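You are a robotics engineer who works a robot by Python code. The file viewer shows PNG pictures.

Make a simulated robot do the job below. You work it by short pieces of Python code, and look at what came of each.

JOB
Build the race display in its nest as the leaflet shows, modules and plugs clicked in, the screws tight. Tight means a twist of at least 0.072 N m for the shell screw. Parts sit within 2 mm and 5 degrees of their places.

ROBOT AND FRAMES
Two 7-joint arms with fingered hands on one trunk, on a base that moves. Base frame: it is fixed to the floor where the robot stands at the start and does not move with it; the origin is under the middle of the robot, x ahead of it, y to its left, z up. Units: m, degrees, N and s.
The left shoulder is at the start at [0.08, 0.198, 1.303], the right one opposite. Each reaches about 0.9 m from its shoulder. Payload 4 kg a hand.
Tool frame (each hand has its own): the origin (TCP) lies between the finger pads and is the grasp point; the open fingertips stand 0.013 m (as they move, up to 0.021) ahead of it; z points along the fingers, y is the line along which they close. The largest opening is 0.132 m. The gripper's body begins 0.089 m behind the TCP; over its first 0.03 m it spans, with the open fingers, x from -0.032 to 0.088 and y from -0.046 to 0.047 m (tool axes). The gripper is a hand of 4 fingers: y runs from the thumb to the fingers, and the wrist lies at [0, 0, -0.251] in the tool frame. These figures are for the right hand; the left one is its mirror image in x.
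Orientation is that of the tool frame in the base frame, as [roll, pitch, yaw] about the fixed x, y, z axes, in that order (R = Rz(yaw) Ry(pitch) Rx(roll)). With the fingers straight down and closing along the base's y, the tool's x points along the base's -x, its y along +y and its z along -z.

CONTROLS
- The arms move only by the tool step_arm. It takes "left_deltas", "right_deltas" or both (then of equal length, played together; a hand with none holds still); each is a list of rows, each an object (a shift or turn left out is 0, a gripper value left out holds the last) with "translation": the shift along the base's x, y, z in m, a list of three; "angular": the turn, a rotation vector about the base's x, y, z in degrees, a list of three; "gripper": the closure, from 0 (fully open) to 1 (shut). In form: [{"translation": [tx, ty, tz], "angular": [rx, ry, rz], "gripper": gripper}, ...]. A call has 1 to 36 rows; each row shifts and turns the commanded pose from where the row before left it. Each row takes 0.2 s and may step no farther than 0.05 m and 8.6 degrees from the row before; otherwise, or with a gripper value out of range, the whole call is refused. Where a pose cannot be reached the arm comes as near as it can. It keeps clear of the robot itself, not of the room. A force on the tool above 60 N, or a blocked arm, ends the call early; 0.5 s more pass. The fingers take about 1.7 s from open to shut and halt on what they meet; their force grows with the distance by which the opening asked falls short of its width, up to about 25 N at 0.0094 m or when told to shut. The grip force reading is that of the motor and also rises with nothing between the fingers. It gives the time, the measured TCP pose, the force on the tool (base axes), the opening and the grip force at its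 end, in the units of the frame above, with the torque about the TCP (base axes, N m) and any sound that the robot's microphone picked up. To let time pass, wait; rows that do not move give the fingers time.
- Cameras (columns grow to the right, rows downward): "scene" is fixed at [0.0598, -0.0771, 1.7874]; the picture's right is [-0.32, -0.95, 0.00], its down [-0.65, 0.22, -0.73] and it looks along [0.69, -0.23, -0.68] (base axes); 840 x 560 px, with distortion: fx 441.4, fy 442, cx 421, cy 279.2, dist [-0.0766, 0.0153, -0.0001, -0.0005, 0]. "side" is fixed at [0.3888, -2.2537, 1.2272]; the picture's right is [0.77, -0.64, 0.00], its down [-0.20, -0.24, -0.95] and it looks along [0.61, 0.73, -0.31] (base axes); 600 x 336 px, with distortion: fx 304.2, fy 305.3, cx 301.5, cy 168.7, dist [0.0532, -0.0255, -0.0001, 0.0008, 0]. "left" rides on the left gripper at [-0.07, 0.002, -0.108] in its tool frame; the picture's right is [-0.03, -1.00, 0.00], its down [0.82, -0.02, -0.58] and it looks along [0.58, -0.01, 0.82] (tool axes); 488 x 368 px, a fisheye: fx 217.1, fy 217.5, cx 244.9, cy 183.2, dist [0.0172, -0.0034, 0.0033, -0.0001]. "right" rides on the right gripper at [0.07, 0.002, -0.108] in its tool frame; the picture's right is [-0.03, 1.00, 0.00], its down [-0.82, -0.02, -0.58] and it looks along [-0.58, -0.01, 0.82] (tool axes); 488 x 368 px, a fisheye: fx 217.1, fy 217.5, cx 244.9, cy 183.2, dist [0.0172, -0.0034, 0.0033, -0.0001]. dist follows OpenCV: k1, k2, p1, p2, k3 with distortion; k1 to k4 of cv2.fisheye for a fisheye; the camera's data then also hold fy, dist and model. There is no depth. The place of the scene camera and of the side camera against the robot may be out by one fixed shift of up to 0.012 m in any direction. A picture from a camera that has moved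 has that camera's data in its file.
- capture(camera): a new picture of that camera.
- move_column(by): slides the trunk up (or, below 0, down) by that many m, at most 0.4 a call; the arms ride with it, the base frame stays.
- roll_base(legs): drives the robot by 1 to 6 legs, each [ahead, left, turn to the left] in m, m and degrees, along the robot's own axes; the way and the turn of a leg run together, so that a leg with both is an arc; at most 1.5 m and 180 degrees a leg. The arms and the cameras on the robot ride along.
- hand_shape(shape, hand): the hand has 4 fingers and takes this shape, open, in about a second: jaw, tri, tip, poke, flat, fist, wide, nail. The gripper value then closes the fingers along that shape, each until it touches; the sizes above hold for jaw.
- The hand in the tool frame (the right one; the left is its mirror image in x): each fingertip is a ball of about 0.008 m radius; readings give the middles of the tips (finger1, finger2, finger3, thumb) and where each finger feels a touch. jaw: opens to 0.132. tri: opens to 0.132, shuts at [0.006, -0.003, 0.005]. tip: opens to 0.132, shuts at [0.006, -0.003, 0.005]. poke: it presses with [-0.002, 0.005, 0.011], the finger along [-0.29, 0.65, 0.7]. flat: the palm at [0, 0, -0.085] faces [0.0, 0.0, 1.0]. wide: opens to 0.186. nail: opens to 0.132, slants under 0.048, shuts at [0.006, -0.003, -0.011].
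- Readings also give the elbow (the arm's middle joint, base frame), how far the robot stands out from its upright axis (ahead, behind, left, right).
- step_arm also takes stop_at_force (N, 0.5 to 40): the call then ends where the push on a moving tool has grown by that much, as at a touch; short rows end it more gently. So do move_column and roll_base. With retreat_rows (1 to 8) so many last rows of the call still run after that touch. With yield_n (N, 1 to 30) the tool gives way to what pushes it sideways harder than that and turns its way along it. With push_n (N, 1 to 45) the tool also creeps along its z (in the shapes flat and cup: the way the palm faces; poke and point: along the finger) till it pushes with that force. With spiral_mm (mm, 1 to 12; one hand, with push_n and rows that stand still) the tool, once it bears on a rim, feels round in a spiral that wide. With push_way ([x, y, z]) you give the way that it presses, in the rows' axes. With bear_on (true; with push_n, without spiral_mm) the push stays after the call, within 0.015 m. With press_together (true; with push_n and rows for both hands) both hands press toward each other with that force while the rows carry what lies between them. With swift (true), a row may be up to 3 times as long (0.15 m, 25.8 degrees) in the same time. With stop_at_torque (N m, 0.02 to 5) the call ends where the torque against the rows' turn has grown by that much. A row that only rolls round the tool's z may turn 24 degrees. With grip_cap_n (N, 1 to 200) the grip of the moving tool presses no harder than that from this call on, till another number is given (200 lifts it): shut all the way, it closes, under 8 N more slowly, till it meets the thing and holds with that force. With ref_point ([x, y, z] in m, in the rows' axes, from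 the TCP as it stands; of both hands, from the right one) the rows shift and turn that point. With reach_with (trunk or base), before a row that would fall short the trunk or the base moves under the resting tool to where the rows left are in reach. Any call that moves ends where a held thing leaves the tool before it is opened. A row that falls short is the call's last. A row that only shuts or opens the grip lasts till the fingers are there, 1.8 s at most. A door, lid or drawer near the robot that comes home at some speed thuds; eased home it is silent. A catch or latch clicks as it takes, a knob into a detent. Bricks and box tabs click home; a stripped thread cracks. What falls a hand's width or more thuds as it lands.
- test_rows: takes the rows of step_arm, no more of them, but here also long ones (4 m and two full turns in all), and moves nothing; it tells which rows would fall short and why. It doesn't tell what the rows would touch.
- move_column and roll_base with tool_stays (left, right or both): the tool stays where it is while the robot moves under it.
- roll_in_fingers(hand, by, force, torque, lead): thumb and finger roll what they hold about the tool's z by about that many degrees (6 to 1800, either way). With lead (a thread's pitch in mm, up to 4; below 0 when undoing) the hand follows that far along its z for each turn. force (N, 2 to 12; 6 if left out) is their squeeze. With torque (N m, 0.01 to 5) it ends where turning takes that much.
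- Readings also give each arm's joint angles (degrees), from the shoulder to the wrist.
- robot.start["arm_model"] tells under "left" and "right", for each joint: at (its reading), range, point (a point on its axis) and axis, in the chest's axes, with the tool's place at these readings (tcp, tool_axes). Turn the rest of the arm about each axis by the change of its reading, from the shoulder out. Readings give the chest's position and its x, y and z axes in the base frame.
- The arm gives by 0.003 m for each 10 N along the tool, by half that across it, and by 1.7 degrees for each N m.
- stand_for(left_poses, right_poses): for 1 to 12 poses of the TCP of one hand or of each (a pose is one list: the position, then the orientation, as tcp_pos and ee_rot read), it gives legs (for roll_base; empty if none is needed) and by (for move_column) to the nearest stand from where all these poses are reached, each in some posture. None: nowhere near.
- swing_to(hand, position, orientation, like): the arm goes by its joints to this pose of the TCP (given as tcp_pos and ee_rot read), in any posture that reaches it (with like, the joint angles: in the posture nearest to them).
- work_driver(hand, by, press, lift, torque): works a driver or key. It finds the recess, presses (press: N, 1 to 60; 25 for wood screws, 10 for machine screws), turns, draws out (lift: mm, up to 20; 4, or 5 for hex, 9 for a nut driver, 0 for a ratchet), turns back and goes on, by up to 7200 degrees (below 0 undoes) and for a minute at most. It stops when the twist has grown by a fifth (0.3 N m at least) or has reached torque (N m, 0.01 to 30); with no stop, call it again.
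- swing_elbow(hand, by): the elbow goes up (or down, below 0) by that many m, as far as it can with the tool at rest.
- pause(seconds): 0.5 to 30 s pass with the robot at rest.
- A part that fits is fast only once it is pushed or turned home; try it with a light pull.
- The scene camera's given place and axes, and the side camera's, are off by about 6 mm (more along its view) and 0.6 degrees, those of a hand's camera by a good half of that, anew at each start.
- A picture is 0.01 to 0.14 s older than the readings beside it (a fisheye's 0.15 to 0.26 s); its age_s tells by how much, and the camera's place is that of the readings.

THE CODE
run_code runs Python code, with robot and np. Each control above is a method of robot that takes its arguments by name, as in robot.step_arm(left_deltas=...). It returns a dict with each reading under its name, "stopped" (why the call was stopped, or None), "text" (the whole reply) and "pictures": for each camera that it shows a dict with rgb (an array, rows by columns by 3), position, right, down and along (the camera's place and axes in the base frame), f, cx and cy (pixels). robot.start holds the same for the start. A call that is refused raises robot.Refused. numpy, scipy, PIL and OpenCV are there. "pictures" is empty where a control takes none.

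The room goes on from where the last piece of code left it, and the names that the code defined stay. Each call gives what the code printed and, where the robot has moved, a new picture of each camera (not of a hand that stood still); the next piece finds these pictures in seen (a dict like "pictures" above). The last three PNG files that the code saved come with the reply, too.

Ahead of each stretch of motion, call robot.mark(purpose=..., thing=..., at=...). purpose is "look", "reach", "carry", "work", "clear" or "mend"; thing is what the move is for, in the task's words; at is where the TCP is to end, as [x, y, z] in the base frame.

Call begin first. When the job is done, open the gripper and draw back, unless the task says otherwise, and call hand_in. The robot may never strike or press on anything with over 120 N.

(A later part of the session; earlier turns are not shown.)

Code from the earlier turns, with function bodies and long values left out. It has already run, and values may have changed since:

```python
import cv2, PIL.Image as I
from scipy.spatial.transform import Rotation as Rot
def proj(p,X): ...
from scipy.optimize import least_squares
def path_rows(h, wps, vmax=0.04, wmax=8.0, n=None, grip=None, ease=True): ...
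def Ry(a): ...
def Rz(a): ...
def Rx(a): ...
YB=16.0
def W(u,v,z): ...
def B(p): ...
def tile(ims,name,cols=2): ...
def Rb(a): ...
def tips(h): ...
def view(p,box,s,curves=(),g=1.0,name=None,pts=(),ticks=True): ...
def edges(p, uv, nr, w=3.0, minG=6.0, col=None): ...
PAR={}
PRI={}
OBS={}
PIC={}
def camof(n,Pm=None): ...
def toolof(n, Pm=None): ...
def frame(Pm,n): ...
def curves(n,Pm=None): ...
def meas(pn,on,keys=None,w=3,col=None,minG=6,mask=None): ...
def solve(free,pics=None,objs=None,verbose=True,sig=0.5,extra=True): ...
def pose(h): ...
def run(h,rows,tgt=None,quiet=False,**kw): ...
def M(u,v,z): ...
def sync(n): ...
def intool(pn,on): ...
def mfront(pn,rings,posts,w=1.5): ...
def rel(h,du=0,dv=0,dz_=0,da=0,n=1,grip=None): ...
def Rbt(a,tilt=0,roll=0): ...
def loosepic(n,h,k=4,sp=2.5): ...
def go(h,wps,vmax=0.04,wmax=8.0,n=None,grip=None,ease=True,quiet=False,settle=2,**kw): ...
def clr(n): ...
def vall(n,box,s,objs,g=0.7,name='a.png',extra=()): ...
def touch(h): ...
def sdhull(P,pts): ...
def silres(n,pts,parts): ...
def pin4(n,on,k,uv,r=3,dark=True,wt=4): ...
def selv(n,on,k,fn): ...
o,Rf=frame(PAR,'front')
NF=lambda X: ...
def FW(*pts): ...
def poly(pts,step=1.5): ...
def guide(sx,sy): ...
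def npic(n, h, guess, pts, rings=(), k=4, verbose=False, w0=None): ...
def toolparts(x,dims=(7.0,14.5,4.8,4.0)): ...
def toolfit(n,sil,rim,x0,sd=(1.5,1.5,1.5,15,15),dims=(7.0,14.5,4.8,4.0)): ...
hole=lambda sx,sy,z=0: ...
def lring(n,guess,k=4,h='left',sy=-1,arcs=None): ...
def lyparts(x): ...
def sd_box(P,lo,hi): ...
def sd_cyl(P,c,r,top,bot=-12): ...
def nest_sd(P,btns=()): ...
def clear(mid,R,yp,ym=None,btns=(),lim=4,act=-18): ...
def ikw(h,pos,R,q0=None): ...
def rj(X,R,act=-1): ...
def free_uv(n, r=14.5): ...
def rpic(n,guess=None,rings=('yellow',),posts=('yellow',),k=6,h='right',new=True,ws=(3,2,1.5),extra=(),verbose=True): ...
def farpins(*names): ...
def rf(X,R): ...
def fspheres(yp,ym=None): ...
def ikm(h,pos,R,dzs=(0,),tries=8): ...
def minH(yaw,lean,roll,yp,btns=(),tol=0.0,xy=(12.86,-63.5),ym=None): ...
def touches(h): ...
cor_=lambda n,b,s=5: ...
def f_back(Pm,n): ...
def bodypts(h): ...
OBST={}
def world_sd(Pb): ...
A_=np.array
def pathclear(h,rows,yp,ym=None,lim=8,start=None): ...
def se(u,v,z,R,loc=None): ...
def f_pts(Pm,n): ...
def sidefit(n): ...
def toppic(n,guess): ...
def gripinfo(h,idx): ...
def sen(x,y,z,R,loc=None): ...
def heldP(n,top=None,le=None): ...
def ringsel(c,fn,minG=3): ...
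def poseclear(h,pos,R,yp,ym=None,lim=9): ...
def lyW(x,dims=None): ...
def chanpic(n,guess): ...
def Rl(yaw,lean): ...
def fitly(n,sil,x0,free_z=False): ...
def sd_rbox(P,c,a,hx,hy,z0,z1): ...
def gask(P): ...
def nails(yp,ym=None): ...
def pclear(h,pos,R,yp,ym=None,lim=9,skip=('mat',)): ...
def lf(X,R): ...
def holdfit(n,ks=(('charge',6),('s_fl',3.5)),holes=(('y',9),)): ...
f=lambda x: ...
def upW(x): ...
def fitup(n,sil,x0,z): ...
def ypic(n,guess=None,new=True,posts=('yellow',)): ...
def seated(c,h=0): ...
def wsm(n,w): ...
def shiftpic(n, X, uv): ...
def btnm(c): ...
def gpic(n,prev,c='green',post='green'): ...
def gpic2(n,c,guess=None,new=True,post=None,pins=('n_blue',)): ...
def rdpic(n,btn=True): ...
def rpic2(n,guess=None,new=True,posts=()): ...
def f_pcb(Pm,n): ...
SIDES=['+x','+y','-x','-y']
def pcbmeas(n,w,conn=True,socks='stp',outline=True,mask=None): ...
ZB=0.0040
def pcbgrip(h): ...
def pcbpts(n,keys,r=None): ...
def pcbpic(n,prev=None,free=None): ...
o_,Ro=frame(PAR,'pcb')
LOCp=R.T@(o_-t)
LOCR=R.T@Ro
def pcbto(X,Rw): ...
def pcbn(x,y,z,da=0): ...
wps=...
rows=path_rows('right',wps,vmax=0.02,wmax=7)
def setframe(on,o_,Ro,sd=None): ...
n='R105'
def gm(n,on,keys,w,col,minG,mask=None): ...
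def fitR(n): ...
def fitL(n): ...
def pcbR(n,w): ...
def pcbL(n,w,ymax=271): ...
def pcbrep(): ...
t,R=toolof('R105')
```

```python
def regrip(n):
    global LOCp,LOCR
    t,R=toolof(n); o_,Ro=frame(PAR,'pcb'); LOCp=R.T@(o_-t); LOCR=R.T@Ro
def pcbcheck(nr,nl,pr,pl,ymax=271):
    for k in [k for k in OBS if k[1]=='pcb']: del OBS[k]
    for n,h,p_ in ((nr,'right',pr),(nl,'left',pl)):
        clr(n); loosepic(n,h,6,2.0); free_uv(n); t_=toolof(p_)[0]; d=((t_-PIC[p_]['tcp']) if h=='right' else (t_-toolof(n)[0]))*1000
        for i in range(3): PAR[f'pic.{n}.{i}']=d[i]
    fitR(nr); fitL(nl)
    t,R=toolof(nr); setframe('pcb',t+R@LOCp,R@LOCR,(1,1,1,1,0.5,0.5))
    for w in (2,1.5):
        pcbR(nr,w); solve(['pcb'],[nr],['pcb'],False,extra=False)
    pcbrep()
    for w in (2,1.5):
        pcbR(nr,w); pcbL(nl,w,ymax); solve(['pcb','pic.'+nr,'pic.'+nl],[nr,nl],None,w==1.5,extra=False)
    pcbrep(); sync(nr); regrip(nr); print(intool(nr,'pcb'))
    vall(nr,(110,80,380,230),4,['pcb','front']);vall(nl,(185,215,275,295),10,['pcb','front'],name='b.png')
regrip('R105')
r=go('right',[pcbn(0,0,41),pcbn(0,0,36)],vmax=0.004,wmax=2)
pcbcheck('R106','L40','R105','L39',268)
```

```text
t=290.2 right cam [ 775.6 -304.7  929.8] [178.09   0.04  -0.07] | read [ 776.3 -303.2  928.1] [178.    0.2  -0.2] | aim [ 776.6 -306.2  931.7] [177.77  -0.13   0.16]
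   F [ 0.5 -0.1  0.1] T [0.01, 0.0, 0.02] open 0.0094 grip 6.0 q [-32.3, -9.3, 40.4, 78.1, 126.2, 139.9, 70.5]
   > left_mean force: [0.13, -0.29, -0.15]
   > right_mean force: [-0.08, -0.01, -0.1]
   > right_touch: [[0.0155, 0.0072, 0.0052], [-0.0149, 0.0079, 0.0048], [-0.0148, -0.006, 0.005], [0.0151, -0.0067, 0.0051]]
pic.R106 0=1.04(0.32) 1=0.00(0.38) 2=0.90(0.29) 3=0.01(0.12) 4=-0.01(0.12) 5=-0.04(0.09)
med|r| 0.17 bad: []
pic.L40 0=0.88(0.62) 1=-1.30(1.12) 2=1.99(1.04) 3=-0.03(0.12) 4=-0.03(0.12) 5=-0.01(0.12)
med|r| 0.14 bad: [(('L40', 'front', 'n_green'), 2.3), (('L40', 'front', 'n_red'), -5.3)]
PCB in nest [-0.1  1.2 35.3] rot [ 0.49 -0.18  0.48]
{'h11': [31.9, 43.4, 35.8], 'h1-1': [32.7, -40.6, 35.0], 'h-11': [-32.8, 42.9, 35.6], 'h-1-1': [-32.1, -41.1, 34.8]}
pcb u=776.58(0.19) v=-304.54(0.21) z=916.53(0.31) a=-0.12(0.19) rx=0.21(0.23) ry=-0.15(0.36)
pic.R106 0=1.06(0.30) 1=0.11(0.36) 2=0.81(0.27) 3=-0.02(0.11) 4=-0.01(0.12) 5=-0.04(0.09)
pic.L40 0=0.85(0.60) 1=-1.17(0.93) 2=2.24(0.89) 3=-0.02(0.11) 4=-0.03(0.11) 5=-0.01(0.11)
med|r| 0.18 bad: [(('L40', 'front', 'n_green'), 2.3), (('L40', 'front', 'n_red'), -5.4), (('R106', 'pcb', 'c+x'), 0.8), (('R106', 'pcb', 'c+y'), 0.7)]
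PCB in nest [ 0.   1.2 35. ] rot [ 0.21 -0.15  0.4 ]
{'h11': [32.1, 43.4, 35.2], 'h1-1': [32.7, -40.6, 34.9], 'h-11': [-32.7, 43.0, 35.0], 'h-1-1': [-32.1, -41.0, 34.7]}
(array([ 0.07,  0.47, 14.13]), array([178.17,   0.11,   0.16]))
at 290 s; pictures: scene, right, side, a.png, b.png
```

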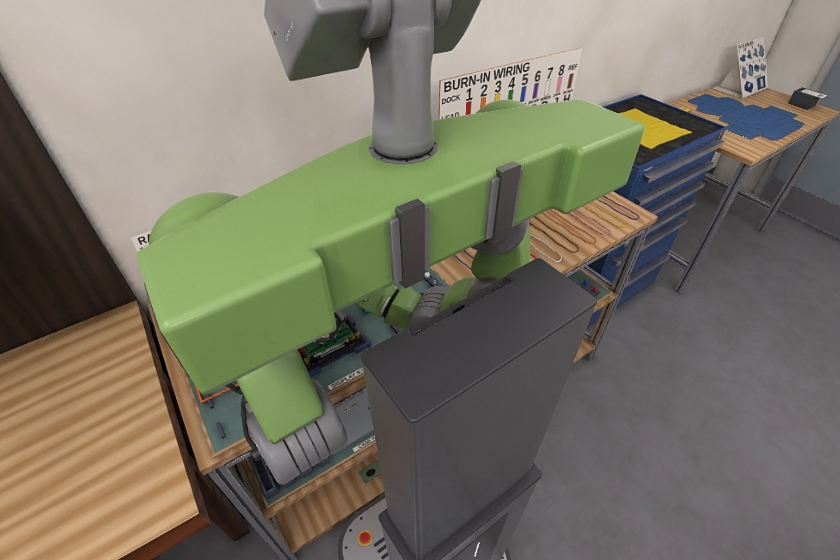

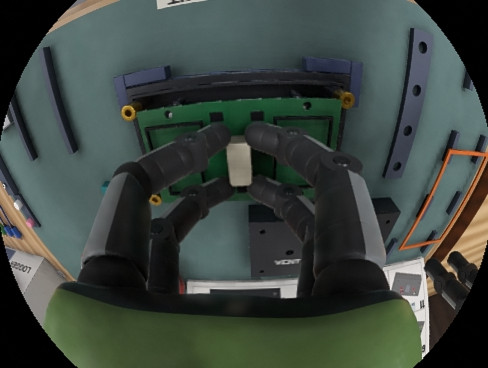

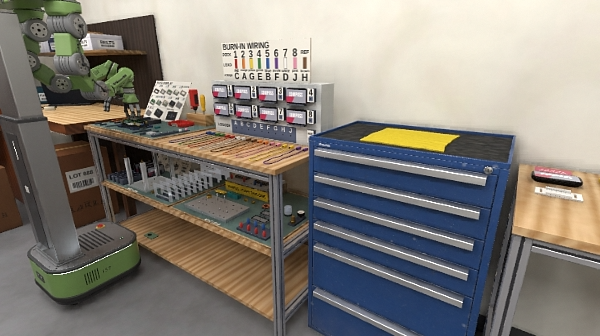

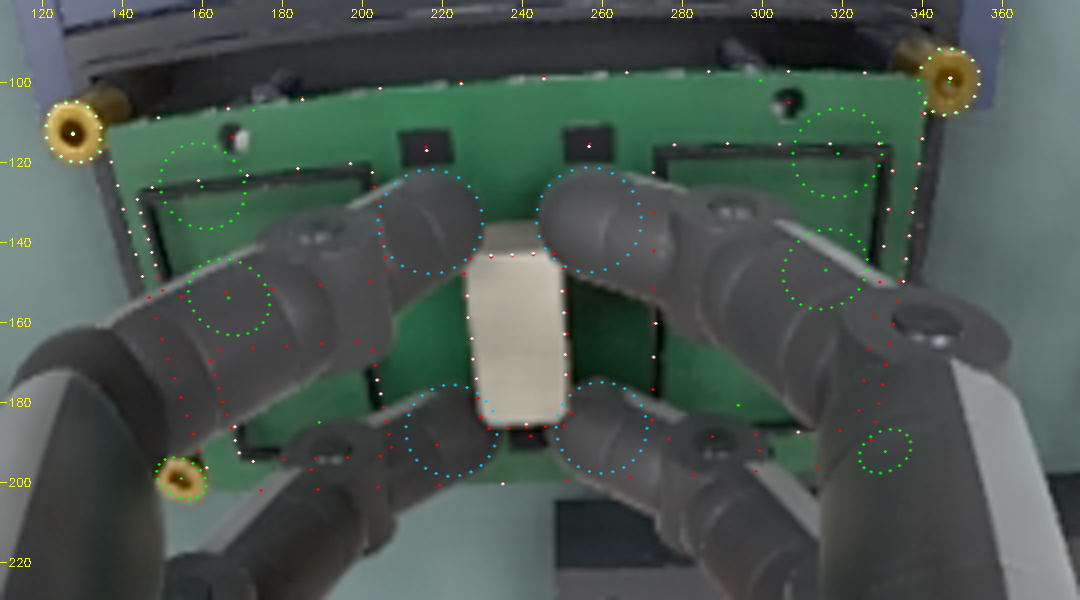

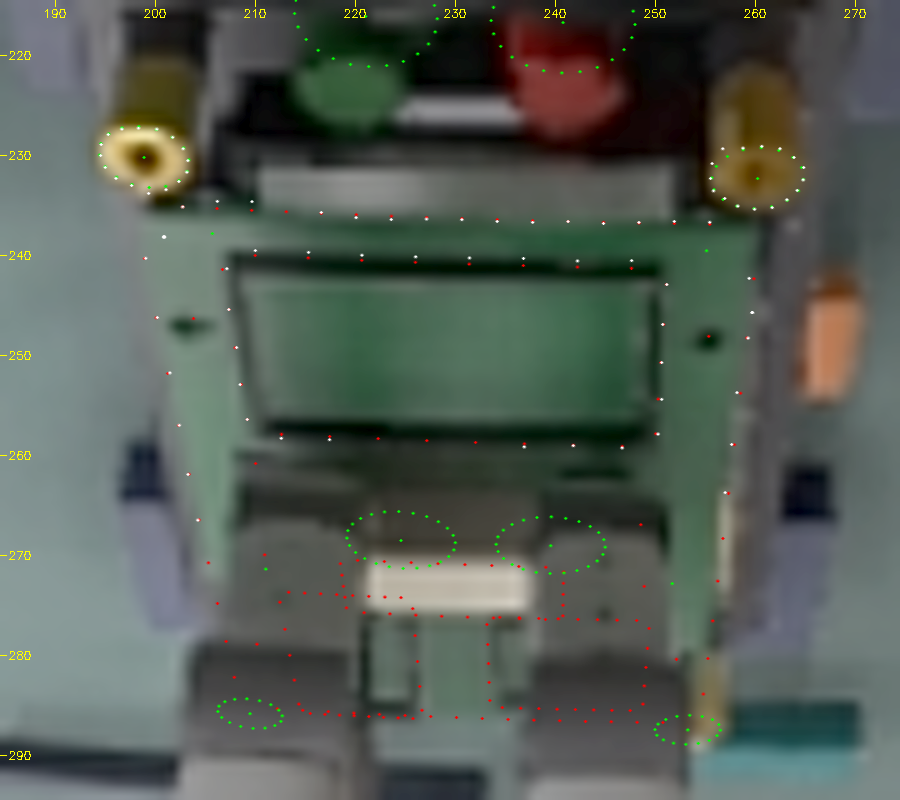

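```python
def fitL(n):
    for w in (2.5,1.5):
        mfront(n,[],['green','red'],w)
        solve(['pic.'+n],[n],['front'],w==1.5,extra=False)
r=go('right',[pcbn(0,0.15,34.6),pcbn(0,0.15,24.5)],vmax=0.003,wmax=0.4,stop_at_force=2.0)
pcbcheck('R107','L41','R106','L40',258)
```

```text
t=292.0 right cam [ 776.1 -306.   920.2] [177.62  -0.29   0.28] | read [ 776.6 -306.4  918.9] [177.5  -0.4   0.3] | aim [ 776.6 -306.   920.2] [177.65  -0.1    0.17]
   F [ 0.5 -0.  -0.3] T [0.03, 0.0, 0.02] open 0.0094 grip 6.1 q [-32.2, -8.6, 38.6, 77.7, 127.2, 138.3, 72.0]
   > left_mean force: [0.17, -0.37, -0.27]
   > right_mean force: [-0.3, 0.05, 0.08]
   > right_touch: [[0.0147, 0.0077, 0.0046], [-0.0145, 0.0082, 0.005], [-0.0149, -0.0054, 0.0049], [0.0147, -0.0066, 0.0051]]
pic.R107 0=0.97(0.29) 1=-0.79(0.36) 2=0.96(0.26) 3=-0.01(0.12) 4=-0.01(0.12) 5=-0.01(0.09)
med|r| 0.14 bad: []
pic.L41 0=0.87(0.63) 1=-1.46(1.13) 2=1.86(1.05) 3=-0.03(0.12) 4=-0.03(0.12) 5=-0.01(0.12)
med|r| 0.12 bad: []
PCB in nest [ 0.1 -1.  25.6] rot [0.01 0.2  0.11]
{'h11': [32.4, 41.1, 25.5], 'h1-1': [32.6, -42.9, 25.5], 'h-11': [-32.3, 41.0, 25.7], 'h-1-1': [-32.2, -43.0, 25.7]}
pcb u=776.76(0.19) v=-306.65(0.20) z=906.77(0.30) a=-0.48(0.20) rx=-0.33(0.24) ry=0.17(0.35)
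pic.R107 0=0.95(0.28) 1=-0.68(0.34) 2=0.89(0.24) 3=-0.04(0.11) 4=-0.01(0.12) 5=-0.01(0.08)
pic.L41 0=1.00(0.61) 1=-1.65(0.99) 2=1.87(0.93) 3=-0.03(0.12) 4=-0.03(0.11) 5=0.00(0.11)
med|r| 0.19 bad: [(('R107', 'pcb', 'o+y'), -1.1), (('R107', 'pcb', 'c+x'), 0.7)]
PCB in nest [ 0.2 -0.9 25.2] rot [-0.33  0.17  0.04]
{'h11': [32.6, 41.1, 24.9], 'h1-1': [32.6, -42.9, 25.4], 'h-11': [-32.2, 41.1, 25.1], 'h-1-1': [-32.1, -42.9, 25.6]}
(array([ 0.03,  0.42, 14.28]), array([178.09,   0.13,  -0.02]))
at 292 s; pictures: scene, right, side, a.png, b.png
```

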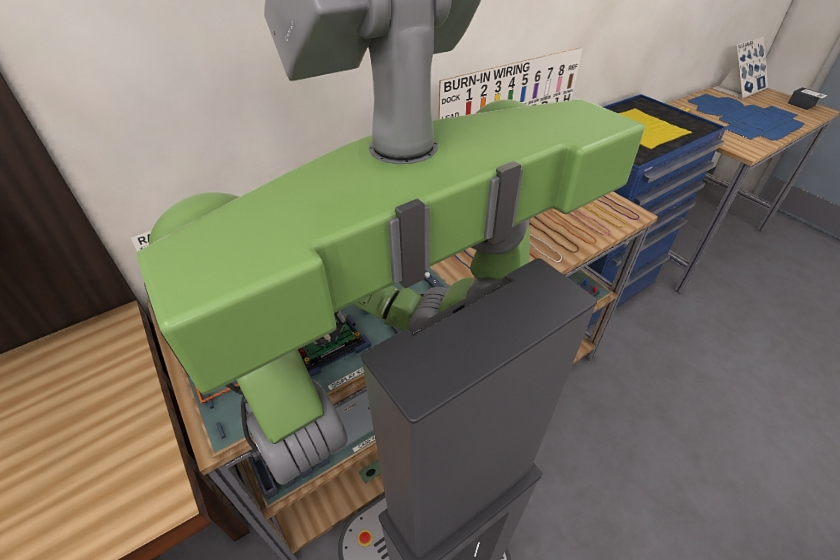

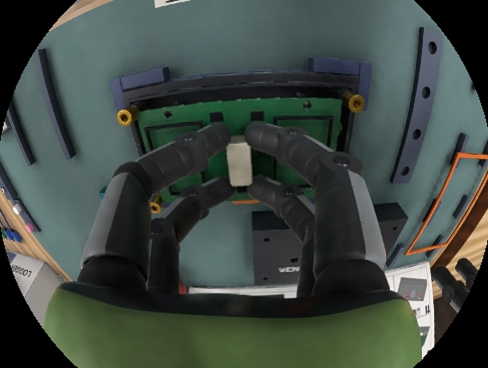

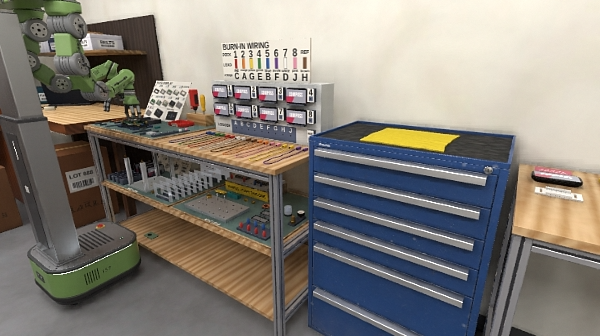

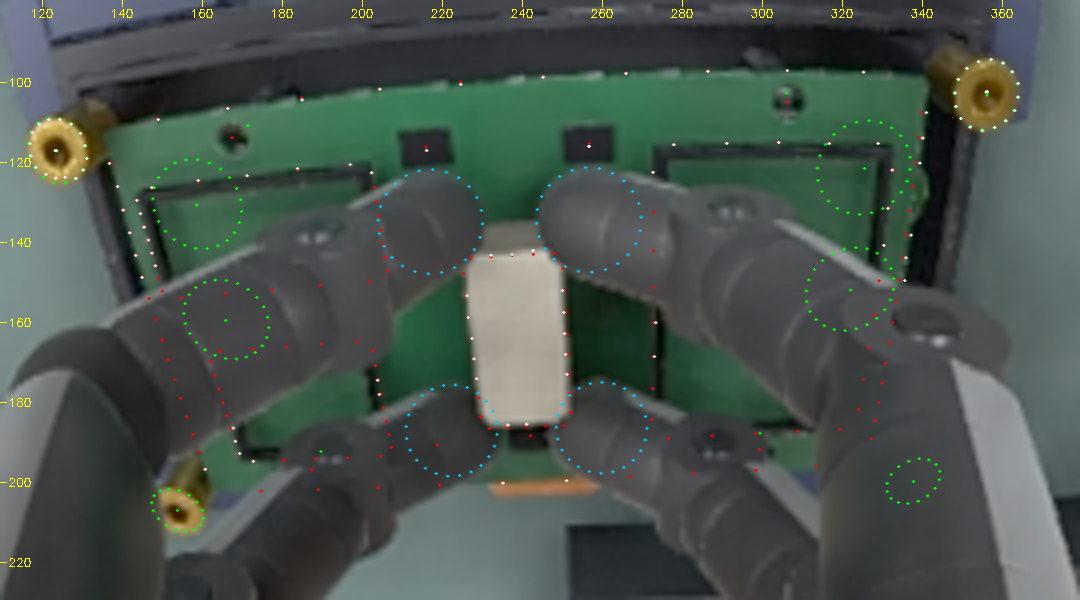

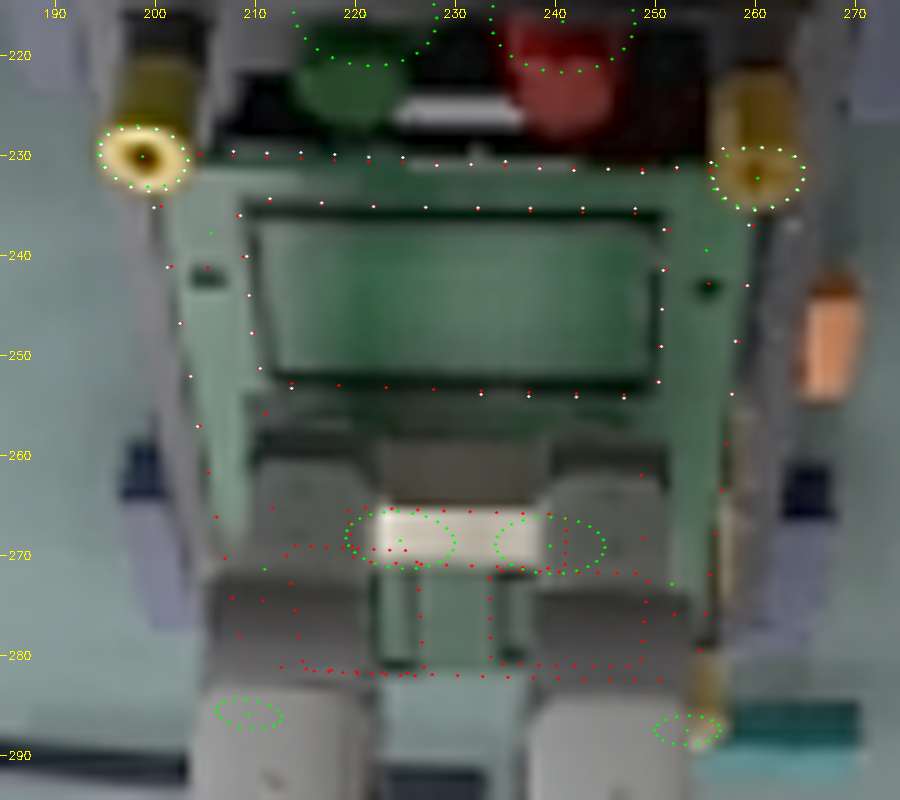

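```python
r=run('right',rel('right',-0.1,0.7,-1.0)+rel('right',0,0,-1.5)+rel('right',0,0,-8,n=7)+rel('right',n=2),stop_at_force=3.0)
pcbcheck('R108','L42','R107','L41',254)
```

```text
t=294.7 right cam [ 775.3 -305.1  910.5] [177.57  -0.4    0.14] | read [ 775.8 -305.   909.7] [177.5  -0.4   0.3]
   F [ 0.8  0.2 -0.9] T [0.04, 0.01, 0.02] open 0.0101 grip 6.0 q [-32.3, -8.0, 36.7, 77.7, 128.9, 135.9, 73.8]
   > left_mean force: [0.6, 0.14, 0.5]
   > right_mean force: [0.17, -0.54, 2.27]
   > right_touch: [[0.0156, 0.0073, 0.004], [-0.0152, 0.0085, 0.0042], [-0.0164, -0.0054, 0.0053], [0.0151, -0.0079, 0.0048]]
   > stopped in row 11 (right hand): the force on the tool changed by as much as was asked; the commanded pose now lies on the row's line, as far along as the tool got
pic.R108 0=1.72(0.28) 1=-0.95(0.35) 2=0.85(0.24) 3=-0.02(0.12) 4=-0.02(0.12) 5=0.02(0.08)
med|r| 0.16 bad: []
pic.L42 0=1.05(0.64) 1=-1.30(1.14) 2=1.86(1.06) 3=-0.03(0.12) 4=-0.03(0.12) 5=-0.01(0.12)
med|r| 0.17 bad: []
PCB in nest [ 0.2 -0.4 16. ] rot [-0.05 -0.01  0.38]
{'h11': [32.3, 41.9, 16.0], 'h1-1': [32.9, -42.1, 16.1], 'h-11': [-32.4, 41.4, 16.0], 'h-1-1': [-31.9, -42.6, 16.1]}
pcb u=776.80(0.20) v=-306.07(0.20) z=897.28(0.31) a=-0.18(0.20) rx=-0.32(0.26) ry=0.16(0.40)
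pic.R108 0=1.73(0.27) 1=-0.90(0.33) 2=0.83(0.23) 3=-0.04(0.11) 4=-0.00(0.12) 5=0.02(0.08)
pic.L42 0=1.13(0.62) 1=-1.51(1.01) 2=1.78(0.96) 3=-0.02(0.11) 4=-0.04(0.11) 5=-0.00(0.11)
med|r| 0.23 bad: [(('R108', 'pcb', 'o+x'), -1.1), (('R108', 'pcb', 'o+y'), -1.2)]
PCB in nest [ 0.2 -0.3 15.7] rot [-0.32  0.16  0.33]
{'h11': [32.4, 41.8, 15.4], 'h1-1': [32.9, -42.2, 15.9], 'h-11': [-32.4, 41.5, 15.6], 'h-1-1': [-31.9, -42.5, 16.1]}
(array([-0.18,  0.45, 14.06]), array([177.78,   0.25,  -0.15]))
at 295 s; pictures: scene, right, side, a.png, b.png
```

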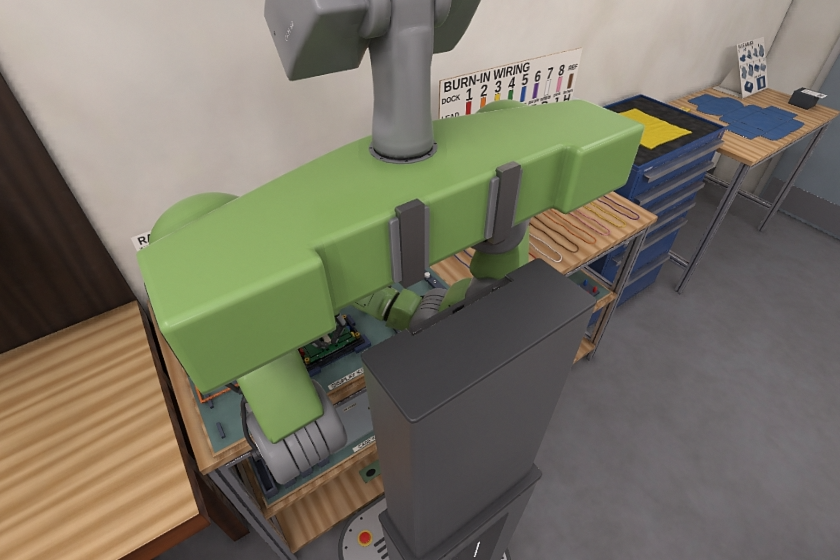

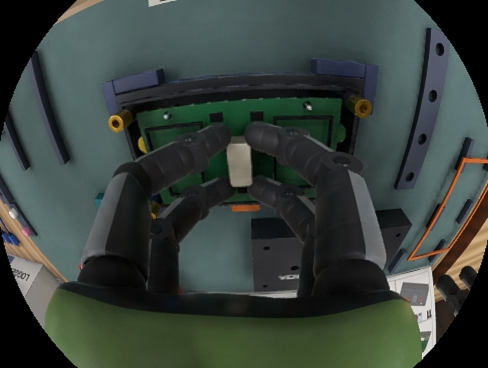

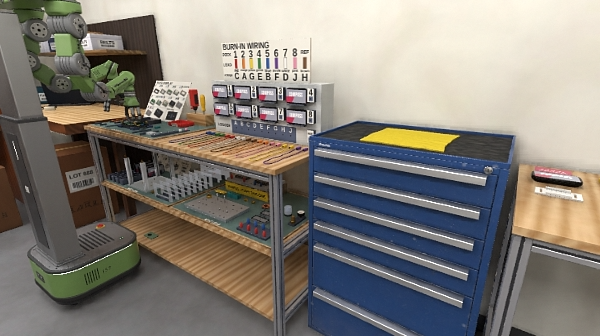

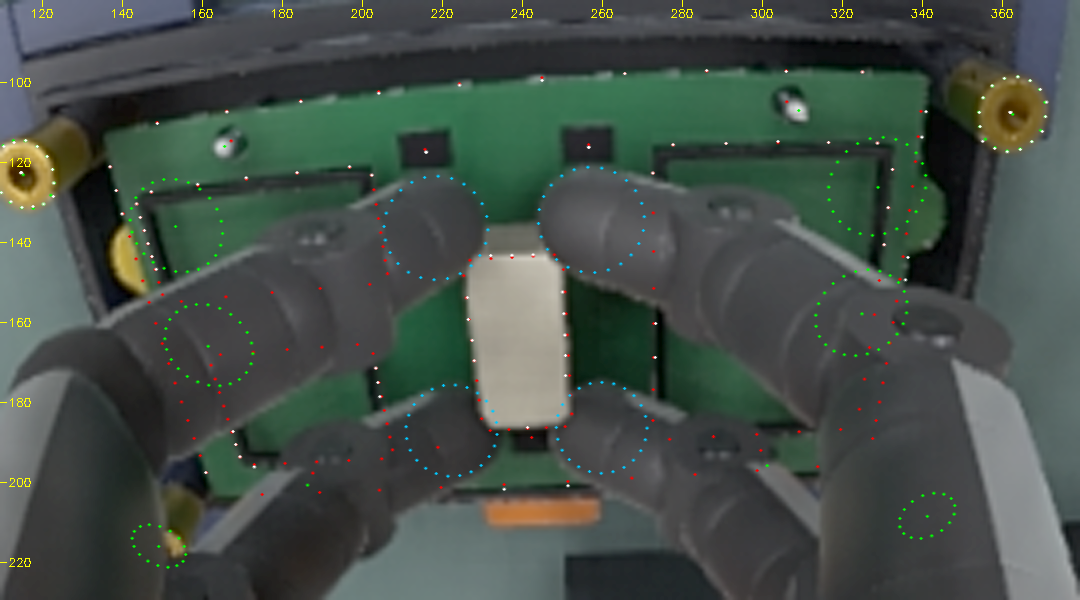

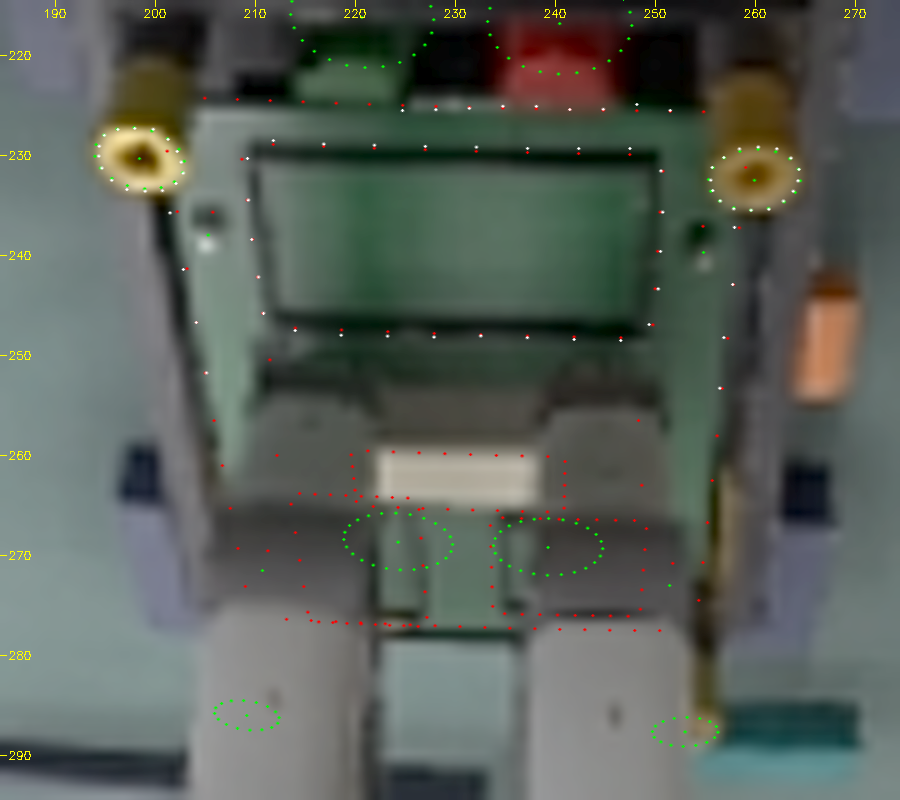

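```python
ims=[]
for n,X,hw in (('R98',(832,-447,876),30),('R93',(832,-447,876),30),('R69',(832,-447,876),30),('R66',(832,-447,876),30),('L38',(832,-447,876),15),('R46',(832,-447,876),30),('R90',(832,-447,876),20),('R79',(832,-447,876),20)):
    uv=proj(camof(n),M(*X))[0]; x0,y0=int(max(uv[0]-hw,0)),int(max(uv[1]-hw*0.8,0)); im=view(PIC[n],(x0,y0,x0+2*hw,y0+int(1.6*hw)),int(450/(2*hw)),[],g=0.8); cv2.putText(im,n,(10,im.shape[0]-10),0,0.7,(255,255,255)); ims.append(im)
tile(ims,'a.png',4)
import glob; print(sorted(glob.glob('*.png')))
im=view(PIC['R89'],(170,190,310,300),8,[],g=1.6); I.fromarray(im[::-1,::-1]).save('b.png')
```

```text
['a.png', 'b.png', 'c.png']
at 295 s; pictures: a.png, b.png
```

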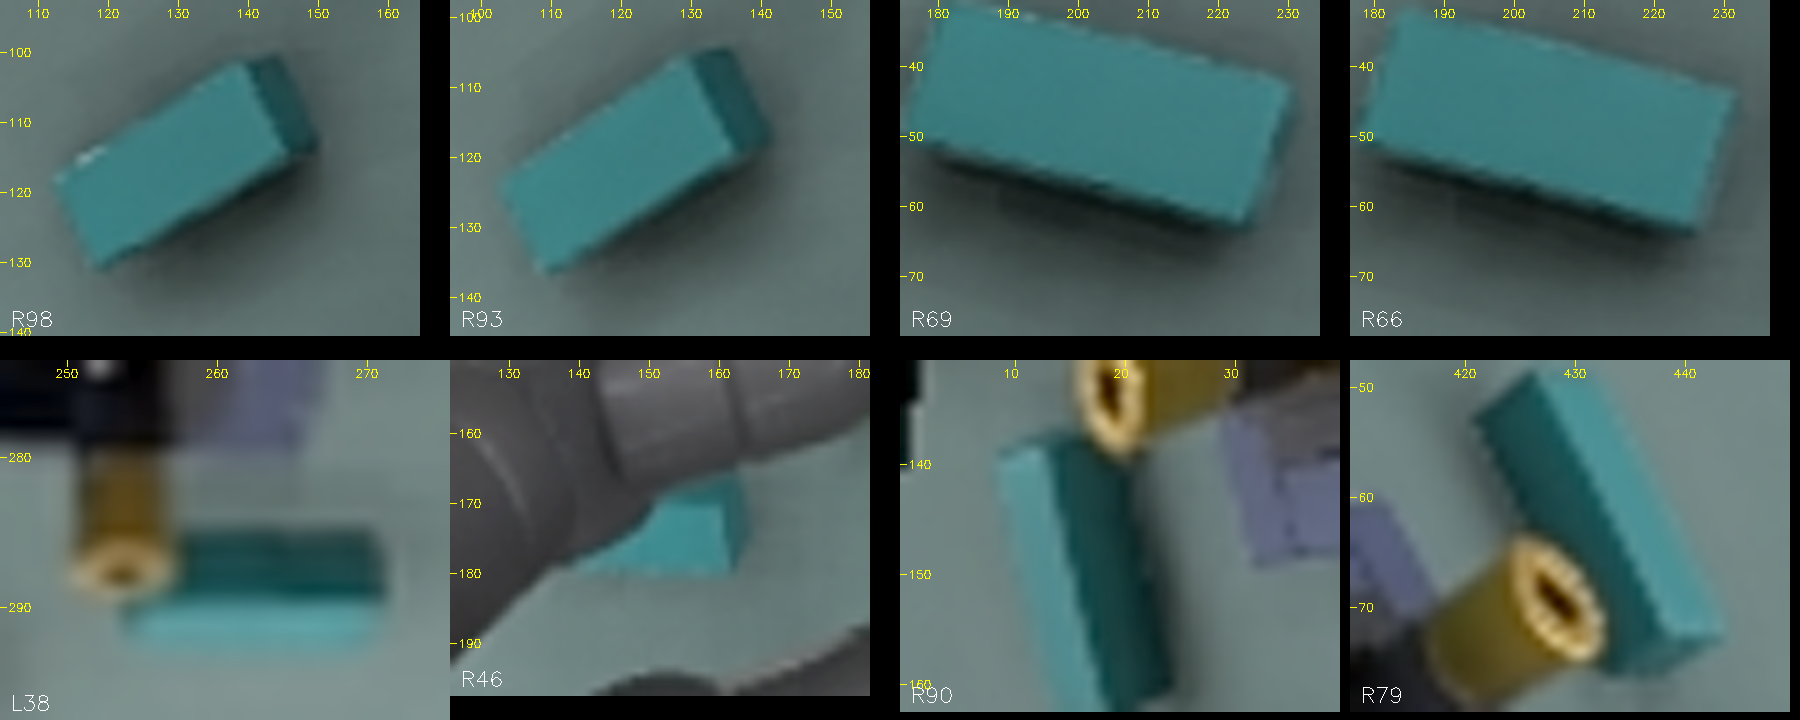

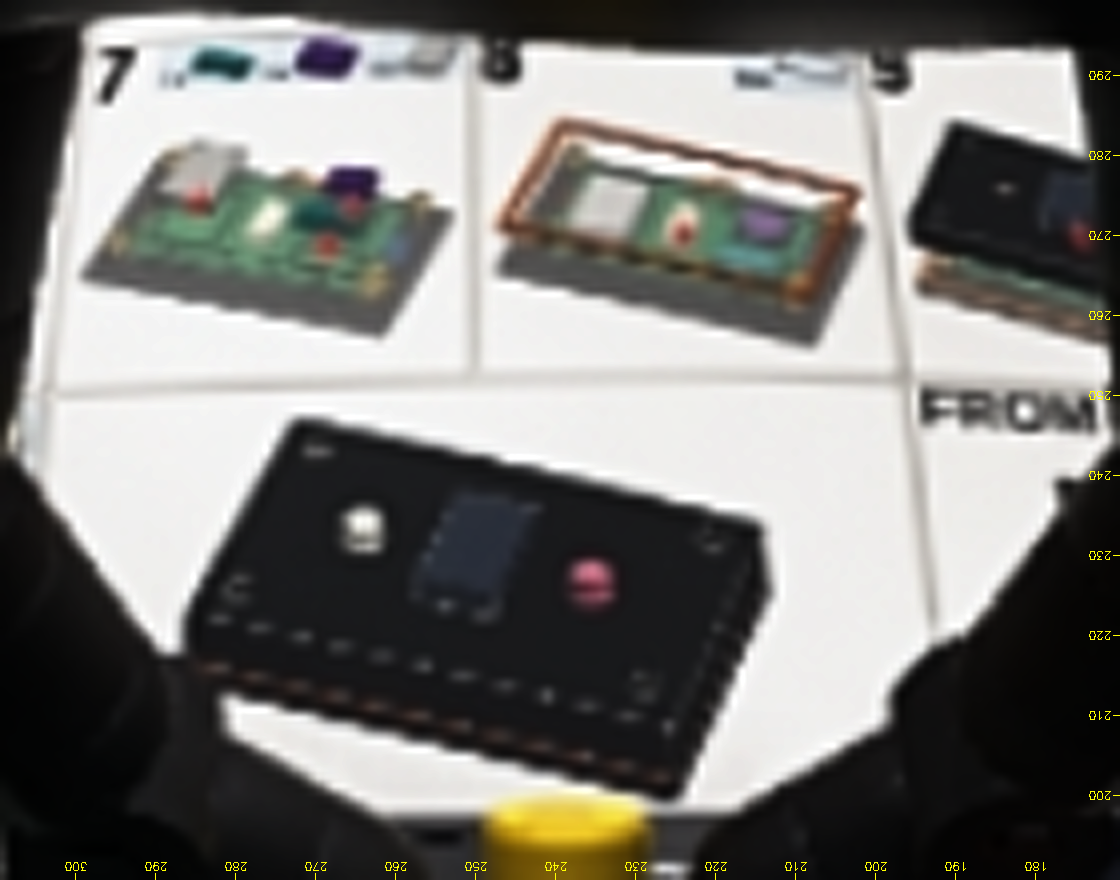

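```python
def boxP(x,z0=871.2):
    u,v,a,L,Wd,H=x[:6]; c=np.array([[sx*L/2,sy*Wd/2,z] for sx in (1,-1) for sy in (1,-1) for z in (0,H)]); return M(u,v,z0)+(c*1e-3)@Rz(YB+a).T
def boxE(P):
    E=[(0,1),(2,3),(4,5),(6,7),(0,2),(2,6),(6,4),(4,0),(1,3),(3,7),(7,5),(5,1)]; return np.vstack([np.linspace(P[i],P[j],6) for i,j in E])
def silpts(n,P,col,w=2.0,minG=4,step=2.5):
    q=camof(n); uv=proj(q,P); H=cv2.convexHull(uv.astype(np.float32))[:,0,:].astype(float); c=H.mean(0); pts=[];nrs=[]
    for a,b in zip(H,np.roll(H,-1,0)):
        L=np.linalg.norm(b-a)
        if L<4: continue
        t=(b-a)/L; nr=np.array([t[1],-t[0]]); nr*=np.sign(nr@((a+b)/2-c))
        for s in np.arange(1.5,L-1.4,step): pts.append(a+t*s); nrs.append(nr)
    pts=np.array(pts); e,ok=edges(PIC[n],pts,np.array(nrs),w,minG,col)
    if 'fm' not in PIC[n]: free_uv(n)
    ok&=~PIC[n]['fm'][np.clip(pts[:,1].round().astype(int),0,367),np.clip(pts[:,0].round().astype(int),0,487)]
    return e[ok]
def dense(P): 
    E=[(0,1),(2,3),(4,5),(6,7),(0,2),(2,6),(6,4),(4,0),(1,3),(3,7),(7,5),(5,1)]; return np.vstack([np.linspace(P[i],P[j],3) for i,j in E])
def fitbox(pics,x0,col,sd=(5,5,10,5,5,5),ws=(4,2.5,1.5),z0=871.2,minG=4,show='a.png',hw=32):
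    x=np.array(x0,float); x0=x.copy(); offs=np.zeros((len(pics),2))
    for w in ws:
        S=[silpts(n,dense(boxP(x,z0)),col,w,minG) for n in pics]
        def f(y):
            P=dense(boxP(y[:6],z0)); o=y[6:].reshape(-1,2)
            return np.concatenate([sdhull(proj(camof(n),P)+o[i],S[i])/0.4 for i,n in enumerate(pics) if len(S[i])]+[(y[:6]-x0)/np.array(sd),y[6:]/0.3])
        s=least_squares(f,np.r_[x,offs.ravel()],loss='soft_l1'); x=s.x[:6]; offs=s.x[6:].reshape(-1,2)
    print('box',np.round(x,2),'sd',np.round(np.sqrt(np.diag(np.linalg.pinv(s.jac.T@s.jac)))[:6],2),'offs',np.round(offs,1).tolist())
    if show:
        ims=[]
        for n,e in zip(pics,S):
            uv=proj(camof(n),boxP(x,z0)).mean(0); x0_,y0_=int(min(max(uv[0]-hw,0),488-2*hw)),int(max(uv[1]-hw*0.8,0)); ims.append(view(camof(n),(x0_,y0_,x0_+2*hw,y0_+int(1.6*hw)),max(int(450/(2*hw)),1),[boxE(boxP(x,z0))],g=0.8,pts=e))
        tile(ims,show,4)
    return x
TEAL=fitbox(['R98','R93','R69','R66','L38','R90','R79'],[832,-447,2,36,15,11],[1,-0.5,-0.5])
SILV=fitbox(['R99','R46','R100','R103'],[705,-598,97,48,33,10],[-.6,-.4,-.6],ws=(8,4,2,1.5),show='b.png',hw=45)
```

```text
box [ 834.91 -452.04   -4.23   31.89   12.73   11.6 ] sd [0.17 0.2  0.18 0.22 0.09 0.45] offs [[0.7, 0.3], [0.8, 0.5], [-0.1, -0.7], [-0.1, -0.1], [0.1, 1.0], [-0.6, 0.3], [0.7, 0.1]]
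box [ 707.96 -595.05   96.52   48.34   31.8    10.25] sd [0.27 2.12 0.13 4.22 0.2  0.79] offs [[0.1, -0.2], [0.2, -0.3], [0.1, 0.1], [-0.3, 0.2]]
at 295 s; pictures: a.png, b.png
```

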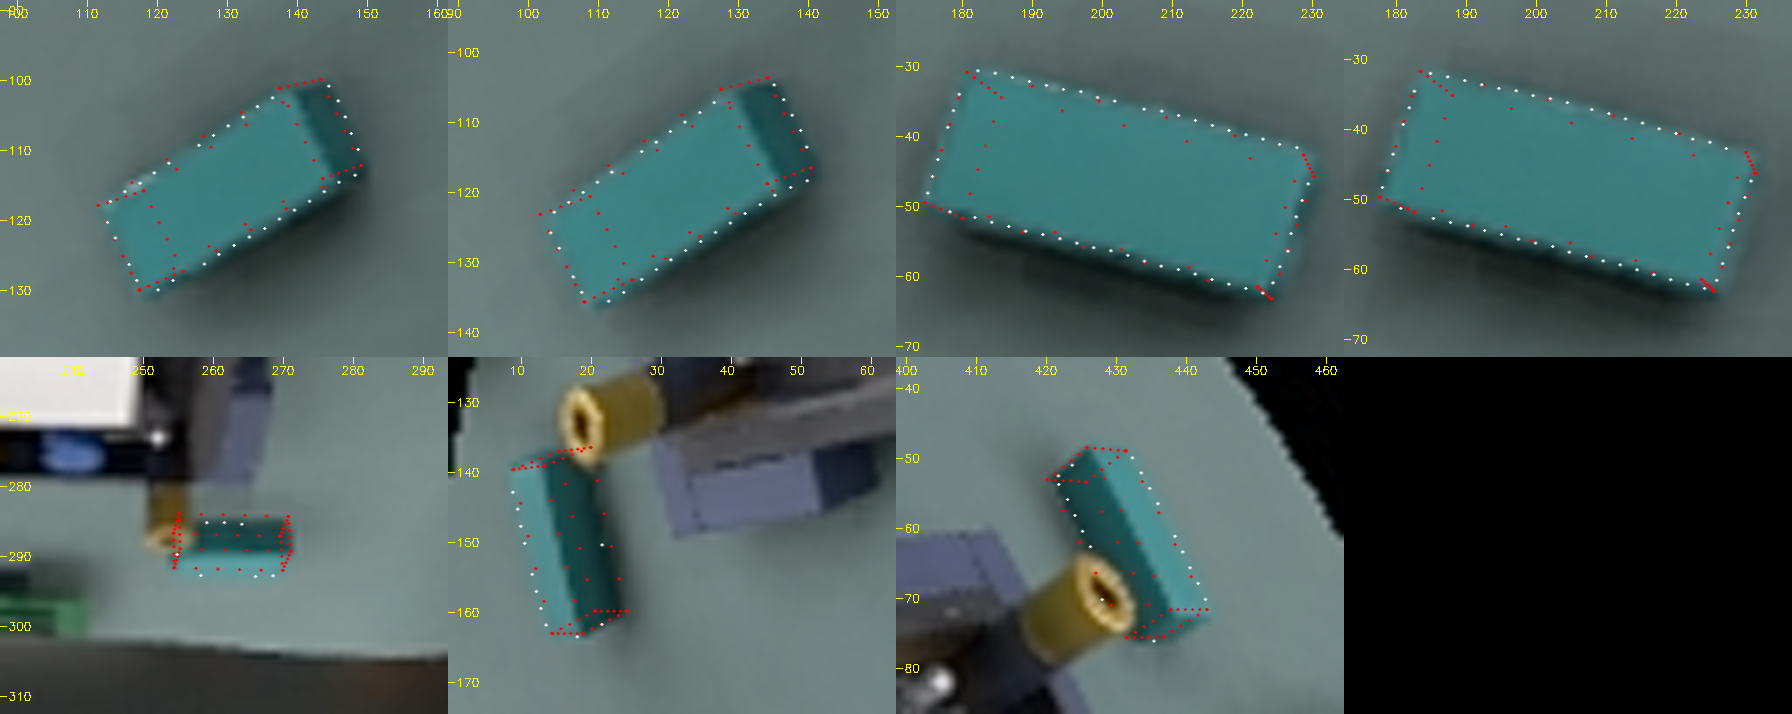

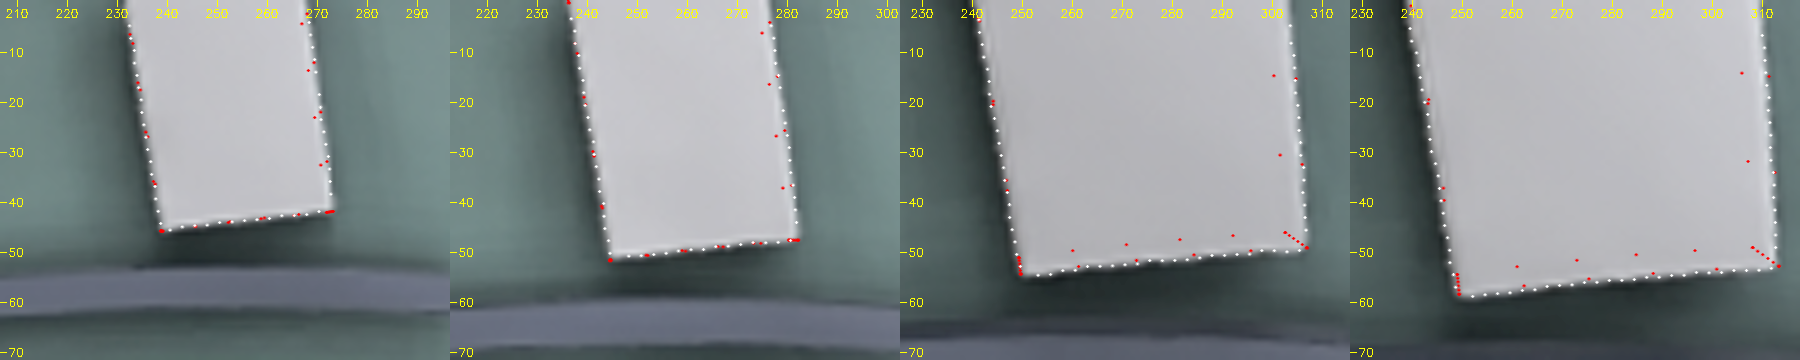

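```python
ZP=15.8
def toN(Pb): return (W(Pb[:,0],Pb[:,1],Pb[:,2]).T*1e-3-frame(PAR,'front')[0])@Rf*1000
G_=lambda k:PAR['pg_.'+k]
def wall(P,k):
    cx,cy,a,b=G_(k+'x'),G_(k+'y'),G_(k+'W')/2,G_(k+'L')/2; t=2.4
    return np.min([sd_box(P,A_([cx+x0,cy+y0,ZP-1]),A_([cx+x1,cy+y1,ZP+2.9])) for x0,x1,y0,y1 in ((-a,-a+t,-b,b),(a-t,a,-b,b),(-a,a,-b,-b+t),(-a,a,b-t,b))],0)
for k in ('blue','yellow','green','red'): OBST.pop(k,None)
OBST['board']=lambda P:sd_box(toN(P),A_([-37.2,-64,ZP-1.6]),A_([37.2,64,ZP]))
OBST['conn']=lambda P:sd_box(toN(P),A_([-15,-7,ZP]),A_([15,7.3,ZP+13.4]))
OBST['walls']=lambda P:np.min([wall(toN(P),k) for k in 'stp'],0)
for lean in (-15,-20):
    RT_=Rbt(-90.5,lean)
    for yp in (12.5,17): print(lean,yp,pclear('right',rf(FW((-17,-39.7,ZP+11.3))[0],RT_)[0],RT_,yp,yp,lim=8))
    RK=Rbt(175.8,lean); print(pclear('right',rf(M(834.9,-452,882.5),RK)[0],RK,18,18,lim=12)); ikm('right',*rf(M(834.9,-452,882.5),RK)); ikm('right',*rf(FW((-17,-39.7,ZP+11.3))[0],RT_))
```

```text
-15 12.5 {'post': -3.9, 'pin': -2.0, 'guide': 2.6, 'stack': 3.1, 'board': -0.2, 'walls': -0.4}
-15 17 {'post': -5.1, 'pin': -2.2, 'guide': 3.7, 'stack': 3.1, 'board': -0.2, 'walls': -0.0}
{}
   dz 0 [-7, -3, 50, 48, 130, 139, 49] err 0.0 margin 24.9 j 6
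   dz 0 [-34, -22, 64, 56, 116, 136, -18] err 0.0 margin 28.3 j 6
-20 12.5 {'post': -1.6, 'pin': -2.0, 'guide': 2.5, 'stack': 3.0, 'board': -0.3, 'walls': -0.4}
-20 17 {'post': -2.1, 'pin': -2.2, 'guide': 3.7, 'stack': 3.0, 'board': -0.3, 'walls': -0.0}
{}
   dz 0 [-7, 1, 53, 35, 131, 139, 49] err 0.0 margin 24.8 j 6
   dz 0 [-37, -20, 67, 49, 112, 137, -18] err 0.0 margin 26.8 j 6
at 295 s; pictures: none, as the robot has not moved
```

```python
sk=('mat','board','guide','stack','floor')
for dy in (4,6,8,10):
    for lean in (-20,-25,-30,-35):
        RT_=Rbt(-90.5,lean); print(dy,lean,[pclear('right',rf(FW((-17,-39.7+dy,ZP+12.0))[0],RT_)[0],RT_,yp,ym,lim=6,skip=sk) for yp,ym in ((12.7,7),(17,17))])
RT_=Rb(-90.5)
for dy in (0,1,2): print('4f',dy,[pclear('right',FW((-17,-39.7+dy,ZP+12.0+4))[0],RT_,yp,yp,lim=6,skip=sk) for yp in (12,16.5)])
```

```text
4 -20 [{'post': 1.4, 'pin': 0.0, 'walls': 0.3}, {'post': -3.6, 'pin': -1.3, 'walls': 0.6}]
4 -25 [{'post': 3.8, 'pin': -0.0, 'walls': 0.4}, {'post': -0.7, 'pin': -0.8, 'walls': 0.7}]
4 -30 [{'pin': -0.0, 'walls': 0.4}, {'post': 2.2, 'pin': -0.2, 'walls': 0.7}]
4 -35 [{'pin': -0.0, 'walls': 0.5}, {'post': 5.1, 'pin': -0.2, 'walls': 0.8}]
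6 -20 [{'post': 1.6, 'pin': 0.9, 'walls': 0.3}, {'post': -2.8, 'pin': -0.6, 'walls': 0.6}]
6 -25 [{'post': 4.0, 'pin': 0.6, 'walls': 0.4}, {'post': -0.7, 'pin': -0.8, 'walls': 0.7}]
6 -30 [{'pin': 0.7, 'walls': 0.4}, {'post': 2.2, 'pin': -0.2, 'walls': 0.7}]
6 -35 [{'pin': 1.2, 'walls': 0.5}, {'post': 5.1, 'pin': 0.6, 'walls': 0.8}]
8 -20 [{'post': 1.9, 'pin': 2.1, 'walls': 0.3}, {'post': -1.4, 'pin': 1.2, 'walls': 0.6}]
8 -25 [{'post': 4.4, 'pin': 1.7, 'walls': 0.4}, {'post': -0.7, 'pin': 0.6, 'walls': 0.7}]
8 -30 [{'pin': 1.4, 'walls': 0.4}, {'post': 2.3, 'pin': 0.3, 'walls': 0.7}]
8 -35 [{'pin': 1.5, 'walls': 0.5}, {'post': 5.2, 'pin': 0.6, 'walls': 0.8}]
10 -20 [{'post': 2.5, 'pin': 3.8, 'walls': 0.3}, {'post': -1.3, 'pin': 3.1, 'walls': 0.6}]
10 -25 [{'post': 5.0, 'pin': 3.2, 'walls': 0.4}, {'post': 0.8, 'pin': 2.5, 'walls': 0.7}]
10 -30 [{'pin': 2.8, 'walls': 0.4}, {'post': 2.9, 'pin': 2.0, 'walls': 0.7}]
10 -35 [{'pin': 2.6, 'walls': 0.5}, {'post': 5.8, 'pin': 1.8, 'walls': 0.8}]
4f 0 [{'post': -1.0, 'walls': 0.4}, {'post': -1.0, 'walls': 1.6}]
4f 1 [{'post': 0.0, 'conn': 5.7, 'walls': 0.4}, {'post': 0.0, 'conn': 5.7, 'walls': 1.4}]
4f 2 [{'post': 1.0, 'conn': 4.7, 'walls': 0.4}, {'post': 1.0, 'pin': 5.8, 'conn': 4.7, 'walls': 1.2}]
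at 295 s; pictures: none, as the robot has not moved
```

```python
robot.mark(purpose='clear',thing='PCB',at=(pose('right')[0]+[0,0,0.03]).tolist())
r=run('right',rel('right',0,0,0.5,n=3,grip=0.86)+rel('right',0,0,6)+rel('right',0,0,14),quiet=True,grip_cap_n=200)
RK=Rb(175.8)
def b4(X,R_): return (np.array(X)-R_@np.array([0,0,ZB]),R_)
wps=[b4(M(785,-330,945),Rb(177)),b4(M(828,-435,935),RK),b4(M(834.9,-452,912),RK),b4(M(834.9,-452,896),RK)]
rows=path_rows('right',wps,vmax=0.025,grip=0.845); print(len(rows),pathclear('right',rows,19,19,lim=14))
robot.mark(purpose='reach',thing='teal module',at=b4(M(834.9,-452,882.5),RK)[0].tolist())
r=go('right',wps,vmax=0.025,grip=0.845)
n='R109'; clr(n); loosepic(n,'right',6,2.0); free_uv(n)
clr('L43'); loosepic('L43','left',6,2.0); free_uv('L43')
for i in range(3): PAR[f'pic.L43.{i}']=((toolof('L42')[0]-PIC['L43']['tcp'])*1000)[i]
fitL('L43')
vall('L43',(185,215,275,295),10,['pcb','front'],name='b.png');
vall(n,(150,60,470,260),3,['front'],extra=[boxE(boxP(TEAL))]);
```

```text
9 {'conn': (12.2, 0, 0)}
t=299.0 right cam [ 833.8 -453.5  900.1] [175.89  -0.08  -0.  ] | read [ 833.3 -452.5  898.8] [175.9   0.   -0. ] | aim [ 834.9 -452.   900. ] [175.8   0.   -0. ]
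   F [-0.4  0.  -0.8] T [0.0, 0.01, -0.03] open 0.0222 grip 0.0 q [-8.9, -8.6, 36.9, 75.3, 132.9, 130.2, 56.1]
   > left_mean force: [0.0, 0.11, 0.07]
   > right_mean force: [0.17, 0.46, -0.31]
pic.L43 0=1.21(0.63) 1=-1.45(1.13) 2=1.81(1.05) 3=-0.03(0.12) 4=-0.03(0.12) 5=-0.00(0.12)
med|r| 0.15 bad: []
at 299 s; pictures: scene, right, side, b.png, a.png
```

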